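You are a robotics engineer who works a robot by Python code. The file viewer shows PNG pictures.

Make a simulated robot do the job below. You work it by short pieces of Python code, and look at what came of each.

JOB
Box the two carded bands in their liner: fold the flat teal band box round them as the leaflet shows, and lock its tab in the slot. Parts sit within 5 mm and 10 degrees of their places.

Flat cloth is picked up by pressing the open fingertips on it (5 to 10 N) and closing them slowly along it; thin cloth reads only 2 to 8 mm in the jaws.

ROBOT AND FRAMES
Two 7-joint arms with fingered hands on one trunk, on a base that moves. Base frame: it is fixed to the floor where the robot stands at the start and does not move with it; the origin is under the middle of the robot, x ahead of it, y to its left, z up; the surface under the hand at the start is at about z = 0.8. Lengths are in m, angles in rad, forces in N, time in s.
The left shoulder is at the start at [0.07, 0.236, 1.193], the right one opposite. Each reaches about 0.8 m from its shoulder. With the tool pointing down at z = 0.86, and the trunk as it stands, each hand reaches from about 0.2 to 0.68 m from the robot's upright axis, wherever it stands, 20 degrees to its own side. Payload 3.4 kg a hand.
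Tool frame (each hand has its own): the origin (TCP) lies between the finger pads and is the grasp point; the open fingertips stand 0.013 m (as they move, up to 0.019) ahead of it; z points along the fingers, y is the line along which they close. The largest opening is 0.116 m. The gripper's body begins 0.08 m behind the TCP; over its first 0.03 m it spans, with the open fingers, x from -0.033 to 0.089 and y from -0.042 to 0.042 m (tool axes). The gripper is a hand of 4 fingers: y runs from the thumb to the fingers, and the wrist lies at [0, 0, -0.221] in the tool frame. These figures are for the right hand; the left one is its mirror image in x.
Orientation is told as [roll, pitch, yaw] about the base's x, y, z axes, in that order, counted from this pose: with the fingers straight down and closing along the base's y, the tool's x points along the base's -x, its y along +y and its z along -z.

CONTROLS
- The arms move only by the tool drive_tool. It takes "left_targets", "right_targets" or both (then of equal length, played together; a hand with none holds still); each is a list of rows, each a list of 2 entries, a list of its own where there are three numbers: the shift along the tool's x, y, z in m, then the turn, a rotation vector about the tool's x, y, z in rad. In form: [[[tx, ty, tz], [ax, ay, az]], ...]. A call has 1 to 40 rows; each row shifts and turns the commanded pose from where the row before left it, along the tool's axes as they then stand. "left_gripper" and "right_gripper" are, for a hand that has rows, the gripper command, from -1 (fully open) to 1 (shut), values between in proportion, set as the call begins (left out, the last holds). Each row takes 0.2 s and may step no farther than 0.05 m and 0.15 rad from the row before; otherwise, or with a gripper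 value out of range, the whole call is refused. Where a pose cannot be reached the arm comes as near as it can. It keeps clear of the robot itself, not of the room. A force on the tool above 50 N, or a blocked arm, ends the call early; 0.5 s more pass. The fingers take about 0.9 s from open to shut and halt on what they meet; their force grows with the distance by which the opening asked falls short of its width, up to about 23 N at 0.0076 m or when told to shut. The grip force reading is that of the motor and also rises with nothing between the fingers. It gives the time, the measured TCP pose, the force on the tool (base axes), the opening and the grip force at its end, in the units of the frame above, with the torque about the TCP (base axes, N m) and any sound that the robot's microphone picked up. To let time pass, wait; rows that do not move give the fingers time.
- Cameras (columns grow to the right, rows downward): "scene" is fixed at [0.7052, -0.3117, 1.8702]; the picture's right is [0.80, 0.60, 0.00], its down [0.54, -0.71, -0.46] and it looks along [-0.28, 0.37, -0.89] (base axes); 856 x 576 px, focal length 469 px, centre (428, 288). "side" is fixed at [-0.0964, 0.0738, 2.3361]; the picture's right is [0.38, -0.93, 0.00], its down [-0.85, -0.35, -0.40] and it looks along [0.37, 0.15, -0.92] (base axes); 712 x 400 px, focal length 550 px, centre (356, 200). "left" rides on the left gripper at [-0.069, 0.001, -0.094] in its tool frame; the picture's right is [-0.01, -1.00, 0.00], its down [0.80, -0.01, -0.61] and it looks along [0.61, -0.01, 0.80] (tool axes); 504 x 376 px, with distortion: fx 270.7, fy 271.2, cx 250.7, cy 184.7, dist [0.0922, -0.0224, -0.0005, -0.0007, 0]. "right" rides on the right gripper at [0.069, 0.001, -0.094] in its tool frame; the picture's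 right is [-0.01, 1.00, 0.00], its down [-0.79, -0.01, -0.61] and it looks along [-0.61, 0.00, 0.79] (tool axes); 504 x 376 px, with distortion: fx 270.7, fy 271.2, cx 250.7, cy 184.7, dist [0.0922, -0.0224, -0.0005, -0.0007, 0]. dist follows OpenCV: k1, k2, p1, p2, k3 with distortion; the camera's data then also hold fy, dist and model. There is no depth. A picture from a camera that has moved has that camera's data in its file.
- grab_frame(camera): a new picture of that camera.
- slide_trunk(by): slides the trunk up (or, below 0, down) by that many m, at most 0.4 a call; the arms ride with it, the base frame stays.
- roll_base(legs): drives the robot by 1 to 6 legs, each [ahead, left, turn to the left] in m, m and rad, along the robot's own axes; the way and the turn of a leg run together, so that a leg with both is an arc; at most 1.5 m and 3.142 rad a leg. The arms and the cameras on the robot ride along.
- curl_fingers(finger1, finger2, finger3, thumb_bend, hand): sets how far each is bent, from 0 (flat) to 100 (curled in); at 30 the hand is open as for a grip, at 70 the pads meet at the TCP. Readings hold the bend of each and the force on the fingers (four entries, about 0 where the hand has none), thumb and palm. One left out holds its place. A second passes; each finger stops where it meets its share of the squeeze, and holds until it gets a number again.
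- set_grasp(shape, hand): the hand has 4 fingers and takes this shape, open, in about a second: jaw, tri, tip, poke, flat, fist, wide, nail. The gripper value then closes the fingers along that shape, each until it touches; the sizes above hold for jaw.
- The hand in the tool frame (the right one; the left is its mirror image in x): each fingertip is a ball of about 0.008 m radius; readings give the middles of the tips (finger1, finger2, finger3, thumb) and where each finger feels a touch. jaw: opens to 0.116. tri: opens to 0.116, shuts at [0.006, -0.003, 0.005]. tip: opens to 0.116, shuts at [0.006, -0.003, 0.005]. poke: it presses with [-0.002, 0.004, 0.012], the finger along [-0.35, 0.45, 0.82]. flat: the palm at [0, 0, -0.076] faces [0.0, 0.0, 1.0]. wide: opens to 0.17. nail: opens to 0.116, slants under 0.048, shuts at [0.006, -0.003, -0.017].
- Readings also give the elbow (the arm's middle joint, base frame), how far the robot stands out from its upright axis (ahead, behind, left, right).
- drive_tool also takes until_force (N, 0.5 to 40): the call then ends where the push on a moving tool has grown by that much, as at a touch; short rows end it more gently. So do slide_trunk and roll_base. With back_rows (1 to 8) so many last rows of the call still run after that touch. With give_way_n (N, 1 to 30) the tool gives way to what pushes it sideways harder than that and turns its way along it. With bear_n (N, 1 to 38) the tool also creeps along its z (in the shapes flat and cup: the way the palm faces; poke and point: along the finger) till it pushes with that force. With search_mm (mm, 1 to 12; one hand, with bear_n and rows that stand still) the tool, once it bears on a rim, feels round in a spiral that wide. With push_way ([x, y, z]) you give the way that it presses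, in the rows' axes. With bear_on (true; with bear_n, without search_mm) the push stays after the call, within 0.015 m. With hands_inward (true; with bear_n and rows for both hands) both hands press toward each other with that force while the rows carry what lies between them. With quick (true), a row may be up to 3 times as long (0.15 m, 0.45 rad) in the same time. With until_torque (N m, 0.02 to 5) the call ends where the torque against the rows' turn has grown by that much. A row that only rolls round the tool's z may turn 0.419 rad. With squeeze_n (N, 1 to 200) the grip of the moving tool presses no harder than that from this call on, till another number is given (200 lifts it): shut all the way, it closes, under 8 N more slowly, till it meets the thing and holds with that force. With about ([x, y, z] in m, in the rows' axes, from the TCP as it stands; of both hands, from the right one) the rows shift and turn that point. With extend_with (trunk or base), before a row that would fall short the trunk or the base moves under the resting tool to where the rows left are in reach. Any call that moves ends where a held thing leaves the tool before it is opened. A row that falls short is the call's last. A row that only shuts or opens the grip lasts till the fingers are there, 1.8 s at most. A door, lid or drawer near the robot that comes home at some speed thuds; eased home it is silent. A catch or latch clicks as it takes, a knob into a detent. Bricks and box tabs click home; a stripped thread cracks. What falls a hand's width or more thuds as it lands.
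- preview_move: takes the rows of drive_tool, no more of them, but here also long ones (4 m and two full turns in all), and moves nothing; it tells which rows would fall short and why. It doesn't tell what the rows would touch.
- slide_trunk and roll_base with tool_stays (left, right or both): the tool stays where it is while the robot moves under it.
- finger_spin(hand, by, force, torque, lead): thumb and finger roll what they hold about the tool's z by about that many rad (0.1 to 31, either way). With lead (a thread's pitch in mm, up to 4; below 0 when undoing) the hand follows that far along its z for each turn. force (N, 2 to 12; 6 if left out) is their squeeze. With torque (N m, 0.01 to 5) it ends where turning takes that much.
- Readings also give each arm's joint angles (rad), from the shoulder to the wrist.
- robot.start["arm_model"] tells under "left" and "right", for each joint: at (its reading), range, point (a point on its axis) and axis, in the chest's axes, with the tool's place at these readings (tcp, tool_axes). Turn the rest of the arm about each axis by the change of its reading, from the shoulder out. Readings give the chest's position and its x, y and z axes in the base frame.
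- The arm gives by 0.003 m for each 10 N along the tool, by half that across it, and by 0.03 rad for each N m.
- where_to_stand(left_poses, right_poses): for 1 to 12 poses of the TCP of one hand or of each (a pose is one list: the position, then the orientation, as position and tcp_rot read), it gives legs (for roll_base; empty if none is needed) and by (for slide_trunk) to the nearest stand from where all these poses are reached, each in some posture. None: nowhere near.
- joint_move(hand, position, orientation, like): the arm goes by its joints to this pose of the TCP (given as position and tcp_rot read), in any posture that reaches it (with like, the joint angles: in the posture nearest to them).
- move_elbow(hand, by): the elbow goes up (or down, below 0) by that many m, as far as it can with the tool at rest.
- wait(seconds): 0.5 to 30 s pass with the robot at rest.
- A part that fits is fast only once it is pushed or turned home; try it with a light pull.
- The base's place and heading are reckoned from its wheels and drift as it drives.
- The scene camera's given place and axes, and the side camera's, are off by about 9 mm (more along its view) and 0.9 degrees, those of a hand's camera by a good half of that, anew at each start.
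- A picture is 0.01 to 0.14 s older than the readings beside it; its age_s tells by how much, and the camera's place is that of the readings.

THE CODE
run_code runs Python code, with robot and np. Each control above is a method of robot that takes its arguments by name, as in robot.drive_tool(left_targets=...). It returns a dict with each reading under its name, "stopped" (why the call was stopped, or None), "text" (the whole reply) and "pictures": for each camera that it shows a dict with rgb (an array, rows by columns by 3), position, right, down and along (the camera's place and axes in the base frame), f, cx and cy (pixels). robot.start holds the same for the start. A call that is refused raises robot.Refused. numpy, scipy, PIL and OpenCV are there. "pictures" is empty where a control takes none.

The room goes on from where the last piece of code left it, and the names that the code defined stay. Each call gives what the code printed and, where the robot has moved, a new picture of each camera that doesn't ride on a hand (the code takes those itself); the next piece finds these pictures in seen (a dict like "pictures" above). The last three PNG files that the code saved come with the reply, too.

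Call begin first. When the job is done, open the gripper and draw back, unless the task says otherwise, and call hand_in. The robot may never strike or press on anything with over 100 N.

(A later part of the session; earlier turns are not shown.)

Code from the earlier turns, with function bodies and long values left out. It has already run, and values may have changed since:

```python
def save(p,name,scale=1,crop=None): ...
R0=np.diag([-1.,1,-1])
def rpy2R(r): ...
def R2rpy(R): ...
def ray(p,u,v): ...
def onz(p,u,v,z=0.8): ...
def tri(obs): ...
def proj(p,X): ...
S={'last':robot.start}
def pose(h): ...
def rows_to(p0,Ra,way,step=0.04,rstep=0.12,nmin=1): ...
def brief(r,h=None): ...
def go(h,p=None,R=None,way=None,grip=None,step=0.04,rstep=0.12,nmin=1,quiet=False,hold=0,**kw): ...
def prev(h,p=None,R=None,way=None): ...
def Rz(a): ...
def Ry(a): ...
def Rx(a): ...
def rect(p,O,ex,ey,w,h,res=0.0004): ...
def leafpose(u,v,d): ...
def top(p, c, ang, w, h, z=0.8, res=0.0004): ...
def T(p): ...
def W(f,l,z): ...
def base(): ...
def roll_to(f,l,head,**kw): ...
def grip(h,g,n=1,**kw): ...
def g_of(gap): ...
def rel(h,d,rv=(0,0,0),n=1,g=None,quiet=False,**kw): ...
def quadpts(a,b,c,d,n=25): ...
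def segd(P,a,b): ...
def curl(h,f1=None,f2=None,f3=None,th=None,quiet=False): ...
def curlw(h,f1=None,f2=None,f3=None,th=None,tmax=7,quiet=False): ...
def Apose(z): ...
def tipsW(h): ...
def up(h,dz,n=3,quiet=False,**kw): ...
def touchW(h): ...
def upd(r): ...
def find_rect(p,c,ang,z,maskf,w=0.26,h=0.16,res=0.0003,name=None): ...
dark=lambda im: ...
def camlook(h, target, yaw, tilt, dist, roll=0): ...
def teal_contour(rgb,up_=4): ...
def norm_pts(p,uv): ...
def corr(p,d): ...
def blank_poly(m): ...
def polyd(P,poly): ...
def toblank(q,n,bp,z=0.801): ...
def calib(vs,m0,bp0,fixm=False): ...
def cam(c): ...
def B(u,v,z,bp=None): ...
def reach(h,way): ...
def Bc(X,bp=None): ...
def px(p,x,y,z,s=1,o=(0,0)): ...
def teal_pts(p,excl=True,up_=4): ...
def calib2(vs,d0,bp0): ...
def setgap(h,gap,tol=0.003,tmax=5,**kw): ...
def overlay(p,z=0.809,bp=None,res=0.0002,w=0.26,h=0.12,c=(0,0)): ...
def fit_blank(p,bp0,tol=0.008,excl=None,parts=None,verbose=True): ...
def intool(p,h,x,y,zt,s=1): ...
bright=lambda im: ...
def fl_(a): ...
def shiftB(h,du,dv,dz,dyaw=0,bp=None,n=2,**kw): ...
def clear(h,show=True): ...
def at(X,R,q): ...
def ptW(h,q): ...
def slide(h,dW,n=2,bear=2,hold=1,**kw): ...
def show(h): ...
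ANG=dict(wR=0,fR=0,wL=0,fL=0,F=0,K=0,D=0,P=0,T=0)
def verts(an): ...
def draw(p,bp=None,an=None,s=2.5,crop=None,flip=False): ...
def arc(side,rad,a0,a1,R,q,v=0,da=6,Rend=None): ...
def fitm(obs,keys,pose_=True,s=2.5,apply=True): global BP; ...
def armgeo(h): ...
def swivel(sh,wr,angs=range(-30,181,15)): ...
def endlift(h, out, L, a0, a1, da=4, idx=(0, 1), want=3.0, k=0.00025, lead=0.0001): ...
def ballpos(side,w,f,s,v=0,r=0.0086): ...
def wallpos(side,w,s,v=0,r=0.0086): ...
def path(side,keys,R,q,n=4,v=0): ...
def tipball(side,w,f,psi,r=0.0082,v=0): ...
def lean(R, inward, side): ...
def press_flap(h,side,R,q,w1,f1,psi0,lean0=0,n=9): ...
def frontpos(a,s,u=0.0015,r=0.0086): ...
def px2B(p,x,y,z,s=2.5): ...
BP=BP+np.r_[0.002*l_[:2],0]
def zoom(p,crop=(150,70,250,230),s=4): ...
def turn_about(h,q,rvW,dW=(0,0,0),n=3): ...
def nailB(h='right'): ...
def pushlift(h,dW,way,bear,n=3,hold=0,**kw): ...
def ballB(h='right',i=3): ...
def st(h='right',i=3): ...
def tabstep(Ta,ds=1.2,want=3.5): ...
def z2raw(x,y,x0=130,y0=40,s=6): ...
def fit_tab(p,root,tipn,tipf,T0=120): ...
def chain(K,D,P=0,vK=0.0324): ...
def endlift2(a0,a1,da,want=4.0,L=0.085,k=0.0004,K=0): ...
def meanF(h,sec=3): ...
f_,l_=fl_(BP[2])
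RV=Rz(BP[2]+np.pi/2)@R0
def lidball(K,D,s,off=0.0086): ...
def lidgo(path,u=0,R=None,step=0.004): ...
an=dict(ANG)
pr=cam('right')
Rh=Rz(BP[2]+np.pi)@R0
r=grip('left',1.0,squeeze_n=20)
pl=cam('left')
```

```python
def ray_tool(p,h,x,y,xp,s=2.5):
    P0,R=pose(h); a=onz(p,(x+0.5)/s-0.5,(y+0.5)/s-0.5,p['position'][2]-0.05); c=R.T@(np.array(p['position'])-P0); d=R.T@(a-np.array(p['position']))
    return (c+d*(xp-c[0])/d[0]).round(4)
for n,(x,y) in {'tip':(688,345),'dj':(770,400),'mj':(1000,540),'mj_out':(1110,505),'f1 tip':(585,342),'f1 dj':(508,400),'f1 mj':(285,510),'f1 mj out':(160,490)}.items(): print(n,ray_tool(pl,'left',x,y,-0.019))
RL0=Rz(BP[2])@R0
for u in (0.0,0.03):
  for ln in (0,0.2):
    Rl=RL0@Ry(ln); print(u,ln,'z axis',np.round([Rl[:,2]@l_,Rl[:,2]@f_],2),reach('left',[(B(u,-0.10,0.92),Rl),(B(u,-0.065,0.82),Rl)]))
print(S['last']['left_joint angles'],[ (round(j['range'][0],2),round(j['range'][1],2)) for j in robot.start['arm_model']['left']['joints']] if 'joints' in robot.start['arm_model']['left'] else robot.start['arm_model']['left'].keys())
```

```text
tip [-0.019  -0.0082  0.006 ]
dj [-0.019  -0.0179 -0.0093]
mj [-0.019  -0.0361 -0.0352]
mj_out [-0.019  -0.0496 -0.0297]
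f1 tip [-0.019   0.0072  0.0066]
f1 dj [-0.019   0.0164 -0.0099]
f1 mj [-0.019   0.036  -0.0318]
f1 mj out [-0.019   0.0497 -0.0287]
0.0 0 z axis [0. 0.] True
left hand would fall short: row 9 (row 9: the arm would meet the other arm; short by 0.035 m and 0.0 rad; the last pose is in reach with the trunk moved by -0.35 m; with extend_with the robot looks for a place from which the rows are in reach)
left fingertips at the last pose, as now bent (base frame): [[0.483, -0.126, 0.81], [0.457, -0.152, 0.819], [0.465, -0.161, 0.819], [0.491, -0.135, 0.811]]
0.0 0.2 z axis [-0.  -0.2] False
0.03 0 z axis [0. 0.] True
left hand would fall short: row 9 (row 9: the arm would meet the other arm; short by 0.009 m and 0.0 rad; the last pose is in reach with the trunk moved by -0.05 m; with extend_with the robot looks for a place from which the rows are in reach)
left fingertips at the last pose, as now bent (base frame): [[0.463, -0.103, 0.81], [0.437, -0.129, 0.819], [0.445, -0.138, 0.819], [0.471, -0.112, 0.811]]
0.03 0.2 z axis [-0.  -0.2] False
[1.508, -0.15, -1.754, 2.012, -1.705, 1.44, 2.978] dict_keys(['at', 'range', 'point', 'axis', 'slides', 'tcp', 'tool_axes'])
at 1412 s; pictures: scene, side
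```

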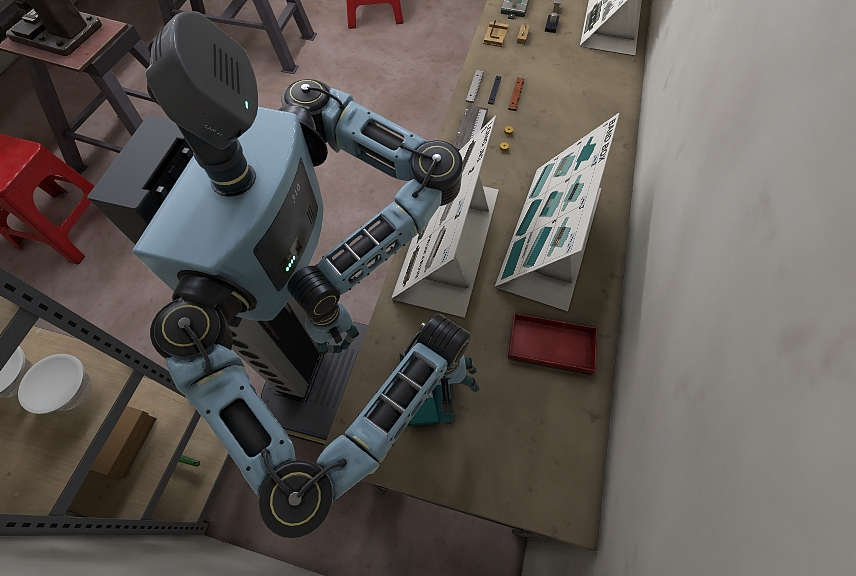

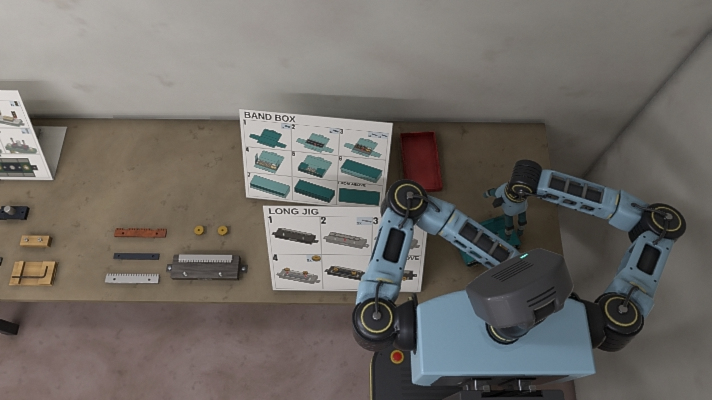

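```python
ANG.update(K=12,D=87.6)
go('right',way=[(B(0,0.11,0.945),RV),(B(0,0.115,0.93),Rh)],quiet=True); clear('right')
r=setgap('right',0.05); print(r['right_finger_gap'],r['right_fingertips'],r['right_bend'])
go('right',way=[(B(0,0.105,0.87),Rh),(B(0,0.103,0.822),Rh)],step=0.02,quiet=True); print(Bc(tipsW('right')).round(4)); show('right'); clear('right')
pr=cam('right'); save(draw(pr),'r.png')
RL3=RL0@Ry(-0.3); print(np.round([RL3[:,2]@l_,RL3[:,2]@f_],2),reach('left',[(B(0.02,-0.12,0.92),RL3),(B(0.0,-0.085,0.83),RL3),(B(0.0,-0.058,0.819),RL3)]))
```

```text
right clear {'jig': (0.142, 'hand'), 'bb': (0.205, 'f3'), 'wallR': (0.188, 'elbow'), 'wallB': (0.22, 'cam')} elbow [ 0.393 -0.504  1.189] tcp [ 0.557 -0.247  0.929]
0.0499 [[0.0182, 0.0329, 0.0045], [-0.0192, 0.0325, 0.0038], [-0.0194, -0.0335, 0.0049], [0.0186, -0.0333, 0.0044]] [53.0, 53.0, 53.0, 52.0]
[[-0.0333  0.1229  0.8182]
 [-0.0335  0.0862  0.8186]
 [ 0.0329  0.0851  0.8178]
 [ 0.0329  0.1231  0.8184]]
F(u,v,z) [ 0.2  0.2 -0.5] ff [0.0, 0.0, 0.1, 0.0, 0.0, 0.1] touch None 
right clear {'jig': (0.133, 'wrist'), 'bb': (0.226, 'cam'), 'wallR': (0.205, 'elbow'), 'wallB': (0.229, 'cam')} elbow [ 0.385 -0.487  1.141] tcp [ 0.547 -0.251  0.823]
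[0.  0.3] True
at 1419 s; pictures: scene, side, r.png
```

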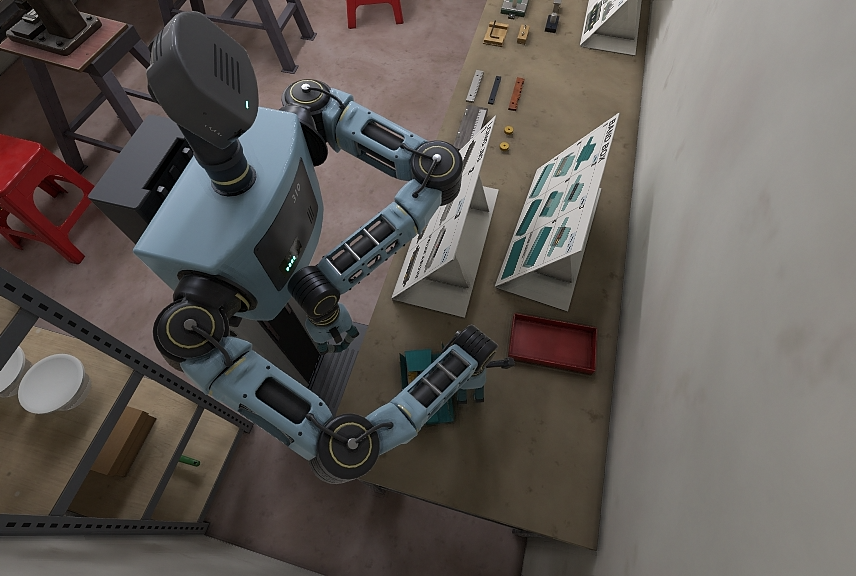

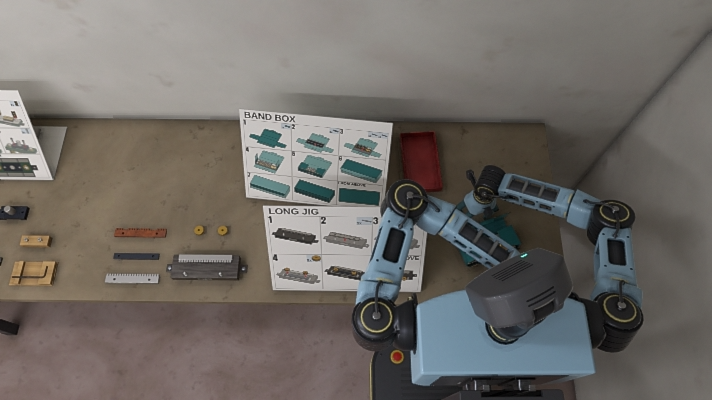

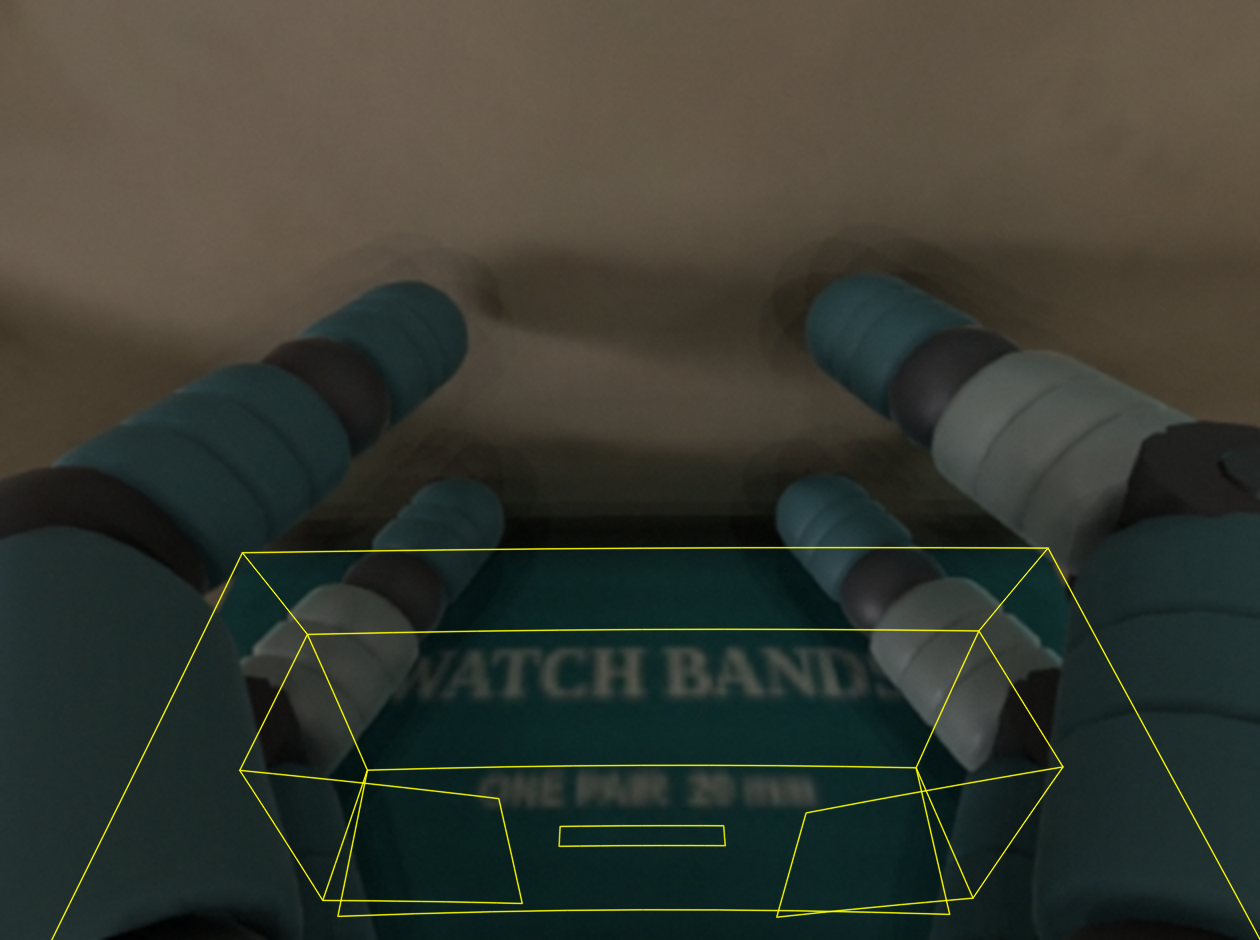

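```python
r=setgap('left',0.054); print(r['left_finger_gap'])
go('left',way=[(B(0.05,-0.14,0.94),Rz(BP[2]+1.0)@R0),(B(0.02,-0.12,0.92),RL3)],quiet=True); clear('left')
r=upd(robot.move_elbow(hand='left',by=0.05)); clear('left')
go('left',way=[(B(0.0,-0.085,0.85),RL3)],step=0.02,quiet=True); clear('left')
go('left',way=[(B(0.0,-0.076,0.8215),RL3)],step=0.01,quiet=True); clear('left'); print(Bc(tipsW('left')).round(4)); show('left'); print(S['last']['left_joint angles'])
pl=cam('left'); save(draw(pl),'l.png')
```

```text
0.0535
left clear {'jig': (0.1, 'elbow'), 'bb': (0.293, 'elbow'), 'wallR': (0.368, 'wrist'), 'wallB': (0.419, 'elbow')} elbow [ 0.385 -0.063  1.223] tcp [ 0.33  -0.309  0.92 ]
left clear {'jig': (0.111, 'elbow'), 'bb': (0.299, 'elbow'), 'wallR': (0.369, 'wrist'), 'wallB': (0.419, 'elbow')} elbow [ 0.385 -0.067  1.234] tcp [ 0.329 -0.308  0.92 ]
left clear {'jig': (0.053, 'elbow'), 'bb': (0.27, 'elbow'), 'wallR': (0.362, 'wrist'), 'wallB': (0.43, 'elbow')} elbow [ 0.374 -0.054  1.155] tcp [ 0.367 -0.314  0.852]
left clear {'jig': (0.043, 'elbow'), 'bb': (0.264, 'elbow'), 'wallR': (0.363, 'wrist'), 'wallB': (0.429, 'cam')} elbow [ 0.37  -0.053  1.132] tcp [ 0.379 -0.312  0.82 ]
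[[ 0.0334 -0.0544  0.8214]
 [ 0.0344 -0.0911  0.8099]
 [-0.0361 -0.0914  0.8097]
 [-0.0362 -0.0546  0.8212]]
F(u,v,z) [-0.6 -0.5 -0.3] ff [0.0, 0.0, 0.0, 0.1, 0.0, 0.0] touch None 
[1.199, -0.34, -1.965, 1.403, -2.129, 1.456, 0.689]
at 1429 s; pictures: scene, side, l.png
```

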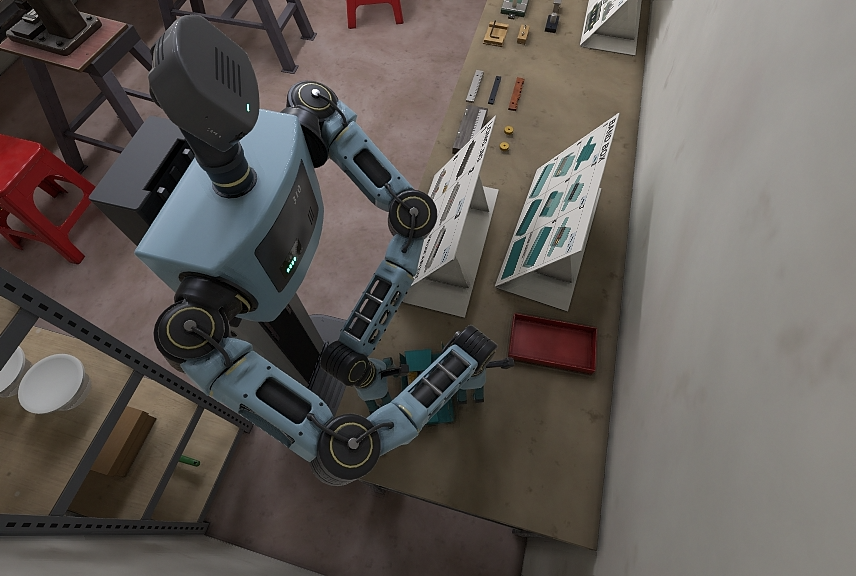

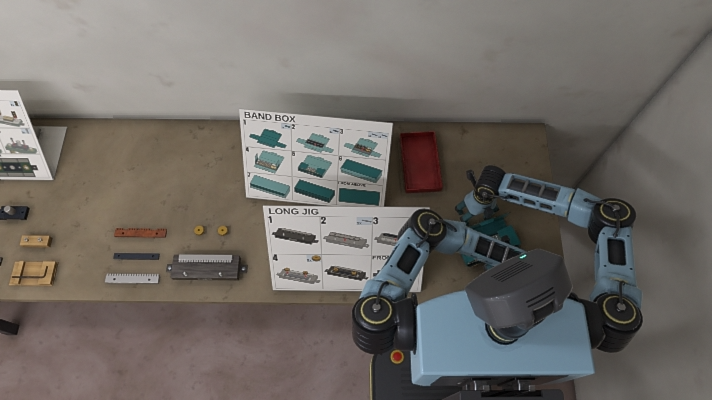

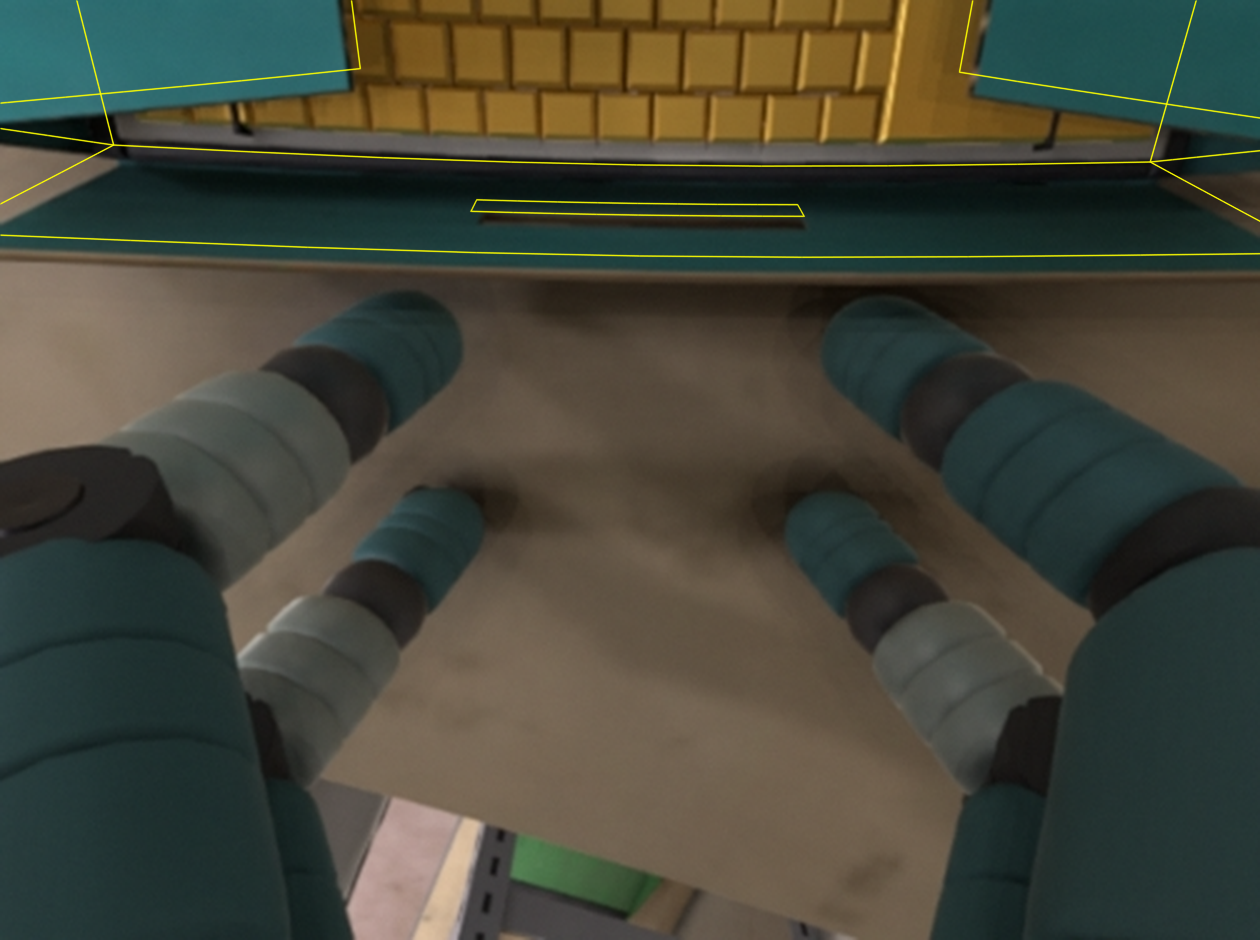

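```python
def both():
    r=S['last']
    for h,ii in (('right',(1,2)),('left',(0,3))):
        tp=Bc(tipsW(h))[list(ii)].mean(0); F=np.array(r[h+'_contact_force']); t=touchW(h)
        print(h[0].upper(),tp[1:].round(4),'F',np.round([F@l_,F@f_,F[2]],1),r[h+'_finger forces'][:5],'t',None if not t else [Bc(c)[1:].round(4).tolist() for c in t if c is not None],end=' | ')
    print(r['stopped'] or '',r.get('sound') or '')
go('right',way=[(B(0,0.0985,0.8155),Rh)],step=0.004,quiet=True); both()
for i in range(4):
    r=shiftB('right',0,0,-0.0008,n=1); both()
    if max(r['right_finger forces'][:5])>0.25: break
r=shiftB('right',0,-0.003,0.0002,n=2); both()
for i in range(9):
    r=shiftB('left',0,0.002,0,n=1); both()
    if r['left_finger forces'][0]+r['left_finger forces'][4]>2.0: break
pl=cam('left'); pr=cam('right'); save(draw(pl),'l.png'); save(draw(pr),'r.png')
```

```text
R [0.0798 0.8102] F [ 0.6  1.2 -0.6] [0.1, 0.1, 0.0, 0.1, 0.0] t None | L [-0.0546  0.8212] F [ 0.9 -0.8 -0.7] [0.0, 0.0, 0.1, 0.1, 0.0] t None |  
R [0.0796 0.8099] F [-0.3  0.2 -0.9] [0.0, 0.0, 0.0, 0.1, 0.1] t None | L [-0.0546  0.8212] F [0.9 0.  0.7] [0.0, 0.0, 0.0, 0.1, 0.1] t None |  
R [0.0783 0.8106] F [-0.6  0.4  0.3] [0.0, 0.1, 0.1, 0.0, 0.1] t None | L [-0.0547  0.8212] F [0.  0.4 0.7] [0.0, 0.0, 0.0, 0.1, 0.0] t None |  
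R [0.0785 0.8104] F [ 0.2  0.7 -0.9] [0.0, 0.0, 0.0, 0.0, 0.0] t None | L [-0.0547  0.8212] F [ 0.6 -0.2  0. ] [0.0, 0.0, 0.0, 0.1, 0.0] t None |  
R [0.0798 0.8088] F [0.5 0.3 2.7] [0.1, 0.0, 2.8, 0.1, 0.0] t [[0.0801, 0.8002]] | L [-0.0547  0.8213] F [-0.2 -0.6 -0.2] [0.1, 0.0, 0.0, 0.0, 0.0] t None |  
R [0.077 0.809] F [0.7 1.6 2.5] [0.0, 0.0, 2.9, 0.0, 0.1] t [[0.0773, 0.7999]] | L [-0.0547  0.8213] F [-0.3 -0.1 -0.2] [0.1, 0.0, 0.0, 0.1, 0.0] t None |  
R [0.0771 0.8092] F [0.  1.2 2.7] [0.0, 0.1, 2.9, 0.0, 0.1] t [[0.0777, 0.7986]] | L [-0.052   0.8209] F [-1.1 -0.  -0.1] [0.1, 0.1, 0.4, 0.0, 0.0] t [[-0.0892, 0.8014]] |  
R [0.0772 0.8091] F [-0.7 -0.3  2.5] [0.0, 0.1, 2.9, 0.0, 0.1] t [[0.0766, 0.8007]] | L [-0.0516  0.8219] F [-0.8  0.1  0.6] [0.0, 0.0, 0.0, 0.0, 0.1] t None |  
R [0.0771 0.8091] F [0.2 1.  2.4] [0.1, 0.0, 2.7, 0.0, 0.0] t [[0.0766, 0.8007]] | L [-0.0504  0.8206] F [ 0.5 -0.4  0.3] [0.0, 0.0, 0.1, 0.0, 0.0] t None |  
R [0.077  0.8091] F [-0.7  0.9  2.9] [0.0, 0.1, 2.6, 0.1, 0.0] t [[0.0772, 0.8011]] | L [-0.0478  0.8214] F [-0.6 -0.4 -0.8] [0.2, 0.0, 0.0, 0.0, 0.4] t None |  
R [0.077  0.8094] F [-1.1  1.2  5.1] [0.0, 0.0, 4.6, 0.0, 0.0] t [[0.0765, 0.7996]] | L [-0.0437  0.8213] F [ 0.5 -0.5 -0.2] [0.2, 0.0, 0.0, 0.0, 0.4] t [[-0.0368, 0.8223]] |  
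R [0.0769 0.8094] F [-0.9  0.9  3.4] [0.1, 0.1, 3.1, 0.0, 0.0] t [[0.0769, 0.8003]] | L [-0.0437  0.8214] F [ 0.7 -0.7  0.7] [0.3, 0.1, 0.0, 0.0, 0.3] t [[-0.0365, 0.823], [-0.0367, 0.8222]] |  
R [0.0769 0.8094] F [-0.5  1.   3.1] [0.3, 0.2, 3.1, 0.0, 0.1] t [[0.0764, 0.8006]] | L [-0.0415  0.823 ] F [ 0.2 -0.6 -1.1] [0.3, 0.0, 0.1, 0.1, 0.6] t [[-0.0341, 0.8237], [-0.0343, 0.8234]] |  
R [0.0767 0.8093] F [-2.5  1.3  3.5] [0.0, 0.2, 4.0, 0.0, 0.0] t [[0.0766, 0.7995]] | L [-0.0408  0.822 ] F [ 0.4 -0.8  0.5] [0.5, 0.1, 0.0, 0.0, 0.5] t [[-0.0338, 0.8219], [-0.0342, 0.8238]] |  
R [0.0767 0.8095] F [-0.1  1.9  4.3] [0.0, 1.0, 4.5, 0.0, 0.0] t [[0.0693, 0.8088], [0.0769, 0.8022]] | L [-0.0383  0.8218] F [-1.1 -3.   1.5] [1.4, 0.1, 0.0, 0.1, 1.4] t [[-0.0315, 0.8182], [-0.0314, 0.8178]] |
at 1439 s; pictures: scene, side, l.png, r.png
```

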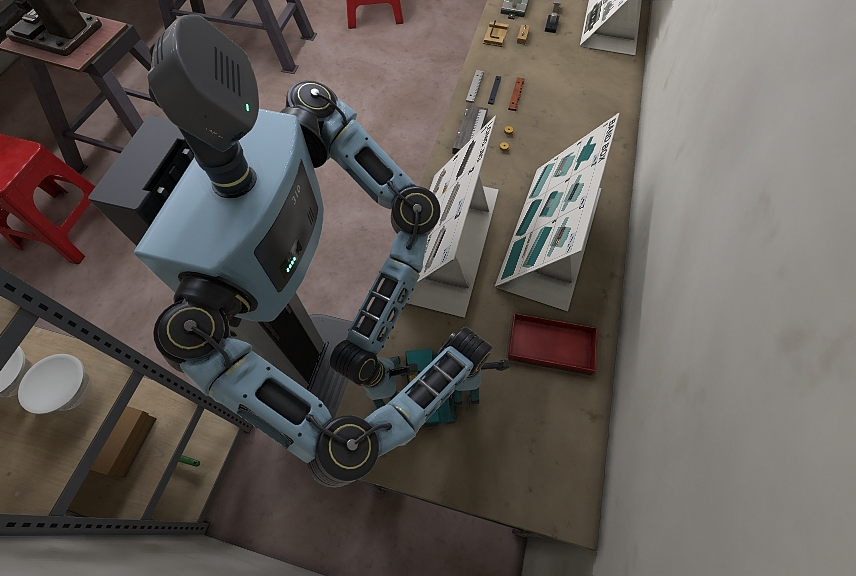

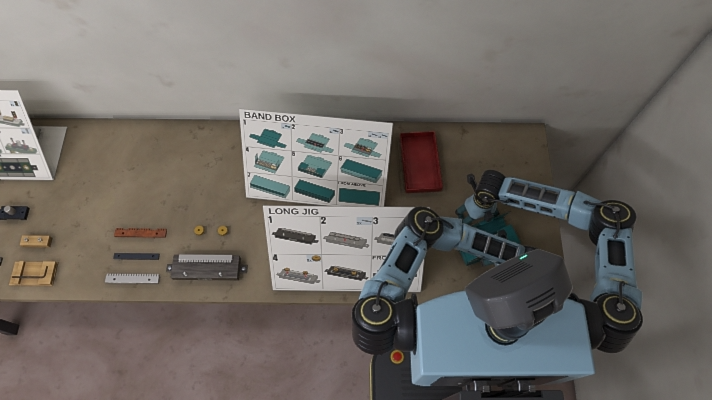

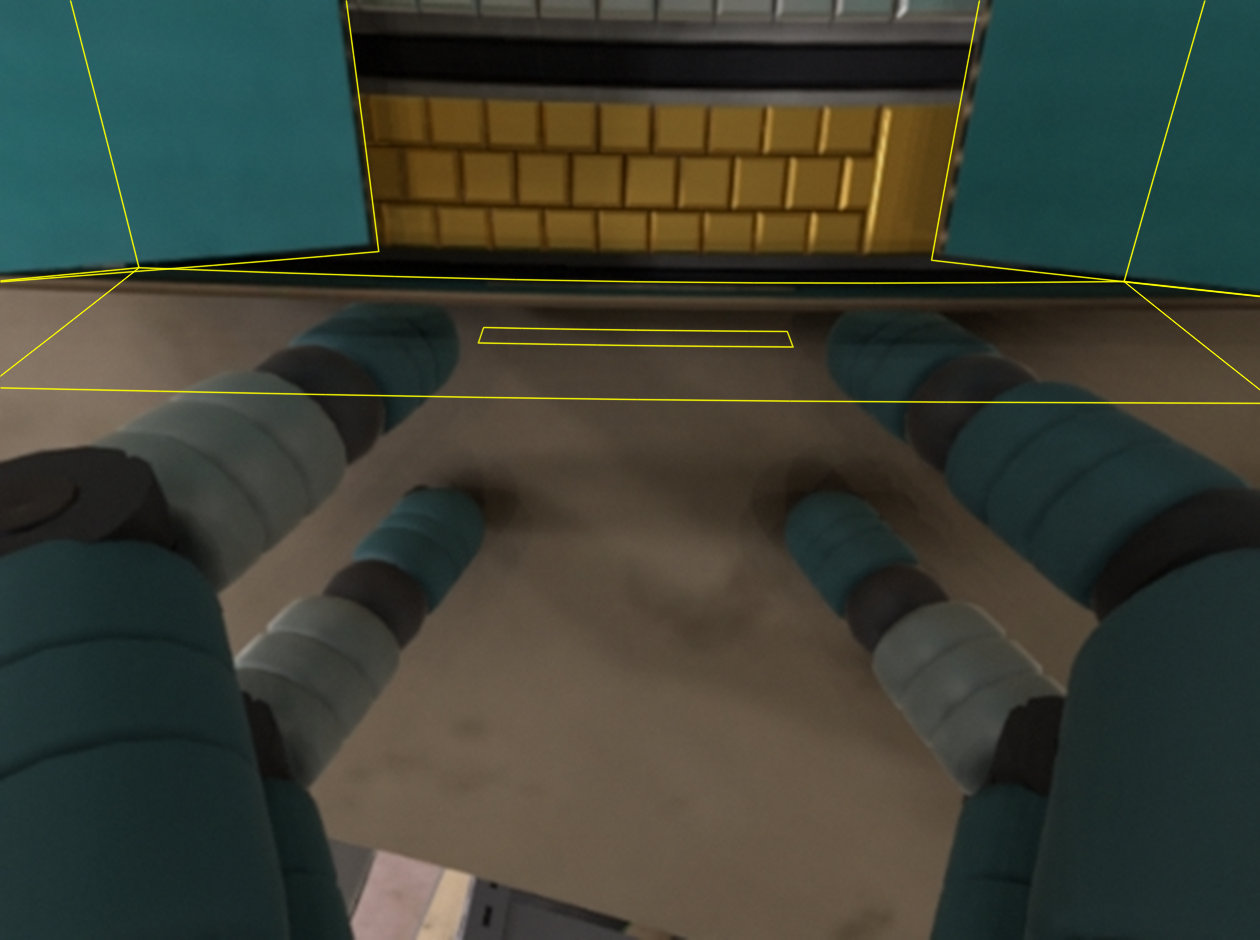

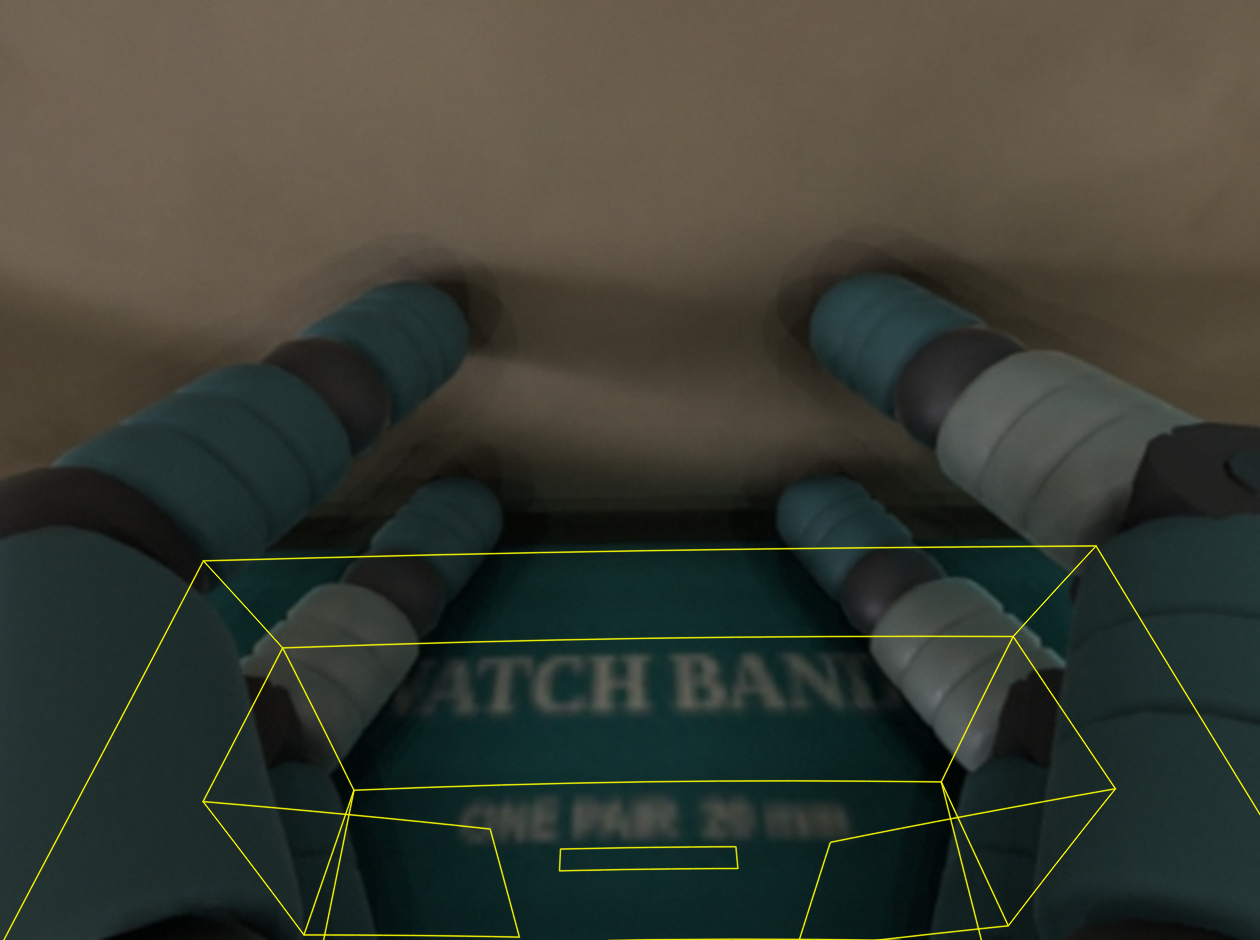

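```python
def kfold(k0,k1,dk,want=3.0,gain=0.0004,L=0.0355,zb=0.0):
    k=k0
    while k<k1-1e-6:
        n=min(k+dk,k1); a,b=np.radians([k,n]); r=S['last']
        fl=r['left_finger forces'][0]+r['left_finger forces'][4]
        dv=L*(np.cos(b)-np.cos(a))+np.clip((fl-want)*gain,-0.0008,0.0008); dz=L*(np.sin(b)-np.sin(a))+zb
        r=shiftB('right',0,dv,dz,n=2); k=n; print(round(k),end=' '); both()
        if r['stopped'] or r['right_finger forces'][1]+r['right_finger forces'][2]>12: break
    return k
r=shiftB('right',0,-0.0003,0.001,n=1); both()
k=kfold(12,36,3,want=3.2)
pr=cam('right'); bp=BP.copy(); bp[:2]+=0.002*f_[:2]; an=dict(ANG); an.update(K=k,F=91); save(draw(pr,bp,an),'r.png')
```

```text
R [0.0762 0.809 ] F [-0.4  2.2  2. ] [0.1, 1.4, 2.5, 0.0, 0.0] t [[0.0706, 0.8084], [0.0747, 0.803]] | L [-0.0378  0.822 ] F [-0.3 -3.   0.6] [0.4, 0.1, 0.0, 0.0, 2.7] t [[-0.0306, 0.8229], [-0.0305, 0.8166]] |  
15 R [0.0775 0.8105] F [0.8 3.  0.1] [0.0, 1.3, 0.7, 0.0, 0.0] t [[0.071, 0.8115], [0.071, 0.8106]] | L [-0.0396  0.8217] F [-0.3 -3.5  0.4] [0.6, 0.1, 0.0, 0.0, 1.9] t [[-0.0328, 0.8195], [-0.0325, 0.8164]] |  
18 R [0.0754 0.8121] F [-0.2  2.1  0.6] [0.1, 1.6, 0.9, 0.1, 0.1] t [[0.0693, 0.8126], [0.0685, 0.8132]] | L [-0.0392  0.8213] F [-0.1 -3.2  1.2] [1.1, 0.0, 0.0, 0.0, 1.7] t [[-0.0331, 0.818], [-0.0319, 0.8164]] |  
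21 R [0.0739 0.8128] F [-0.3  3.8  1.4] [0.0, 2.2, 1.0, 0.0, 0.0] t [[0.0677, 0.8131], [0.0679, 0.8129]] | L [-0.039   0.8215] F [-0.4 -2.5 -0.8] [0.9, 0.0, 0.0, 0.0, 2.3] t [[-0.0318, 0.8176], [-0.0331, 0.816]] |  
24 R [0.0733 0.816 ] F [0.3 3.  1.5] [0.0, 2.4, 1.1, 0.1, 0.0] t [[0.067, 0.8164], [0.068, 0.8156]] | L [-0.039   0.8215] F [ 0.2 -1.8  0.3] [0.9, 0.0, 0.1, 0.0, 2.1] t [[-0.0325, 0.8181], [-0.0326, 0.816]] |  
27 R [0.0733 0.8181] F [ 0.1  2.4 -0.3] [0.1, 1.5, 0.8, 0.0, 0.0] t [[0.0672, 0.8172], [0.0663, 0.8185]] | L [-0.0395  0.8209] F [ 0.2 -2.5  0.6] [1.4, 0.0, 0.0, 0.0, 1.0] t [[-0.0324, 0.8163], [-0.0328, 0.8181]] |  
30 R [0.0731 0.8194] F [-0.9  2.5  0.2] [0.0, 1.9, 1.1, 0.1, 0.1] t [[0.0667, 0.8188], [0.0676, 0.8194]] | L [-0.0397  0.8205] F [ 0.2 -2.8 -0.4] [1.6, 0.0, 0.0, 0.0, 1.2] t [[-0.0324, 0.8174], [-0.032, 0.8169]] |  
33 R [0.0713 0.8203] F [-0.   2.1  0.5] [0.0, 1.7, 1.0, 0.0, 0.0] t [[0.065, 0.8207], [0.0655, 0.8189]] | L [-0.0397  0.8205] F [ 0.3 -2.8  0.9] [1.2, 0.1, 0.0, 0.0, 1.6] t [[-0.0324, 0.8167], [-0.0323, 0.817]] |  
36 R [0.0699 0.8225] F [0.8 3.9 0.1] [0.0, 2.3, 1.2, 0.0, 0.1] t [[0.064, 0.8223], [0.0637, 0.8217]] | L [-0.0392  0.821 ] F [-0.3 -2.   0.3] [0.8, 0.0, 0.1, 0.1, 1.9] t [[-0.0334, 0.8188], [-0.0317, 0.8161]] |
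at 1446 s; pictures: scene, side, r.png
```

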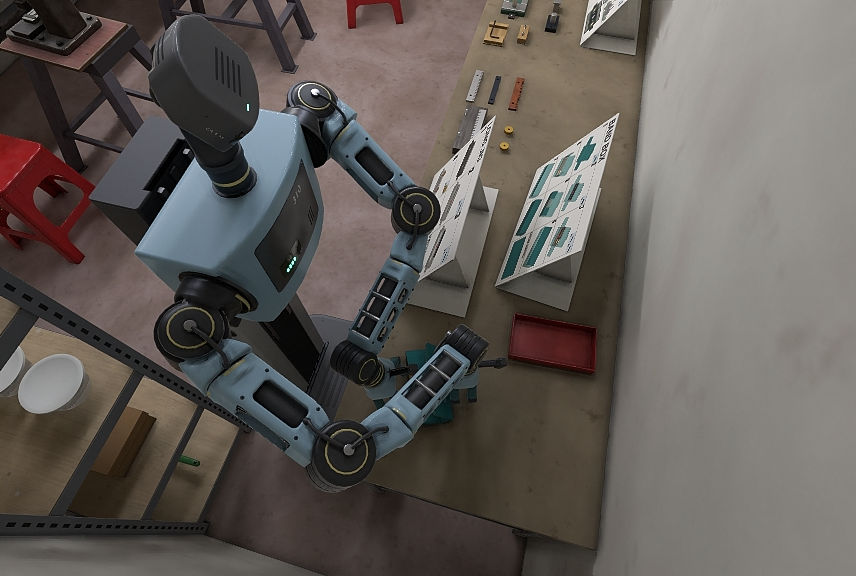

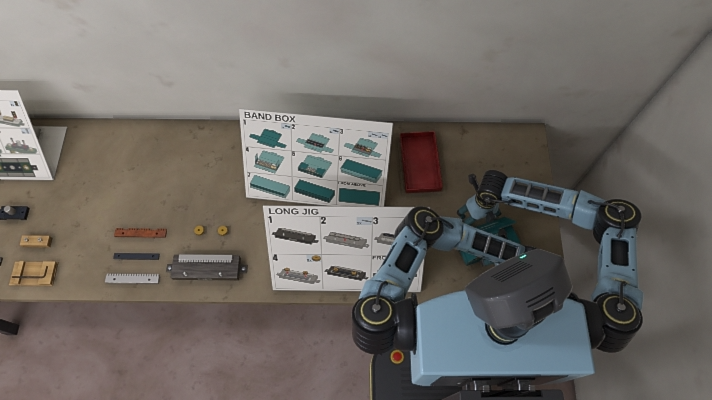

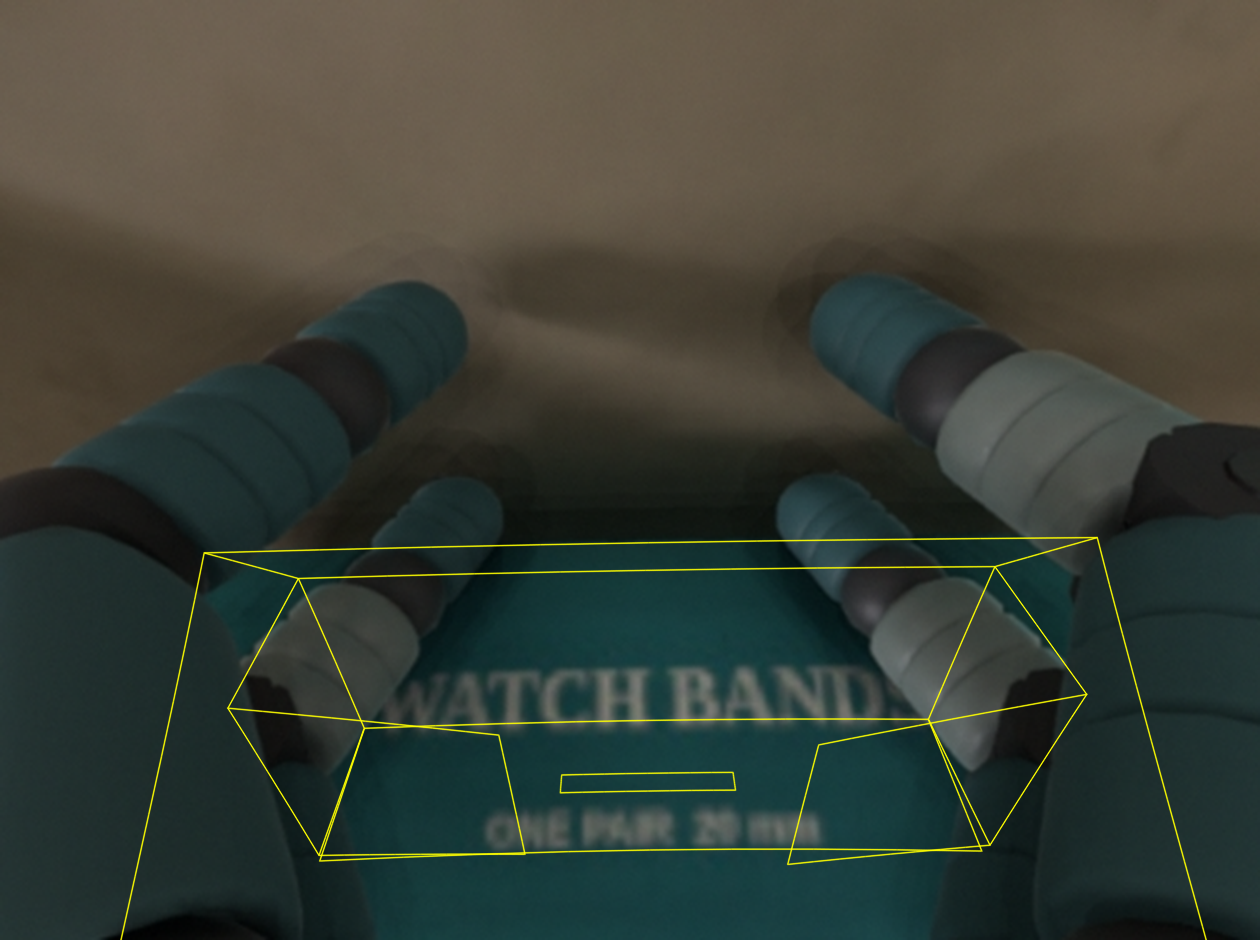

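```python
k=kfold(36,64,3.5,want=2.8)
pr=cam('right'); pl=cam('left'); bp=BP.copy(); bp[:2]+=0.001*f_[:2]; an=dict(ANG); an.update(K=k,F=91); save(draw(pr,bp,an),'r.png'); save(draw(pl,bp,an),'l.png')
```

```text
40 R [0.0681 0.8238] F [-0.2  4.   1.1] [0.0, 1.9, 0.9, 0.0, 0.0] t [[0.0614, 0.8233], [0.0621, 0.8235]] | L [-0.039   0.8218] F [ 0.6 -2.4  0.3] [0.7, 0.1, 0.0, 0.1, 1.9] t [[-0.0323, 0.8192], [-0.0323, 0.8159]] |  
43 R [0.0668 0.8262] F [0.3 2.  0.2] [0.0, 1.6, 0.8, 0.0, 0.0] t [[0.0606, 0.826], [0.0607, 0.826]] | L [-0.0391  0.8214] F [ 0.4 -2.2  0.9] [1.7, 0.0, 0.0, 0.0, 0.9] t [[-0.0326, 0.8169], [-0.0329, 0.8184]] |  
46 R [0.0652 0.8274] F [-0.2  2.   0.1] [0.0, 1.4, 0.7, 0.0, 0.0] t [[0.059, 0.8265], [0.0592, 0.8265]] | L [-0.04    0.8213] F [-0.2 -3.   1.3] [1.3, 0.1, 0.0, 0.0, 1.0] t [[-0.0324, 0.8169], [-0.0334, 0.818]] |  
50 R [0.0626 0.8291] F [ 0.2  2.3 -0.2] [0.0, 1.3, 0.8, 0.0, 0.0] t [[0.0562, 0.8293], [0.0567, 0.8288]] | L [-0.0399  0.8213] F [ 0.8 -2.1  0.7] [1.3, 0.0, 0.0, 0.0, 1.1] t [[-0.0321, 0.8172], [-0.033, 0.8184]] |  
54 R [0.0611 0.8301] F [-0.   2.3 -1. ] [0.0, 0.9, 0.5, 0.0, 0.1] t [[0.0543, 0.8299], [0.0553, 0.8297]] | L [-0.0398  0.8213] F [ 0.4 -2.   1.3] [1.3, 0.0, 0.1, 0.1, 1.0] t [[-0.0331, 0.8171], [-0.0308, 0.8177]] |  
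57 R [0.0591 0.8314] F [0.3 1.8 1.2] [0.1, 1.3, 0.5, 0.0, 0.0] t [[0.0529, 0.8315], [0.0531, 0.8311]] | L [-0.0393  0.8213] F [ 0.7 -2.6  1.3] [0.6, 0.0, 0.1, 0.0, 1.4] t [[-0.0329, 0.8214], [-0.0317, 0.8169]] |  
60 R [0.0557 0.832 ] F [ 0.6  1.7 -0.4] [0.0, 0.9, 0.3, 0.0, 0.1] t [[0.049, 0.8325], [0.049, 0.8327]] | L [-0.0391  0.8212] F [-0.  -1.2  0.2] [0.7, 0.0, 0.1, 0.1, 0.9] t [[-0.0328, 0.8203], [-0.0315, 0.8176]] |  
64 R [0.0538 0.833 ] F [-0.4  0.9 -0.8] [0.0, 0.7, 0.4, 0.2, 0.0] t [[0.0474, 0.8329], [0.048, 0.8336]] | L [-0.0397  0.8208] F [-0.  -1.8  1.2] [1.2, 0.0, 0.0, 0.1, 0.1] t [[-0.0323, 0.8165]] |
at 1454 s; pictures: scene, side, r.png, l.png
```

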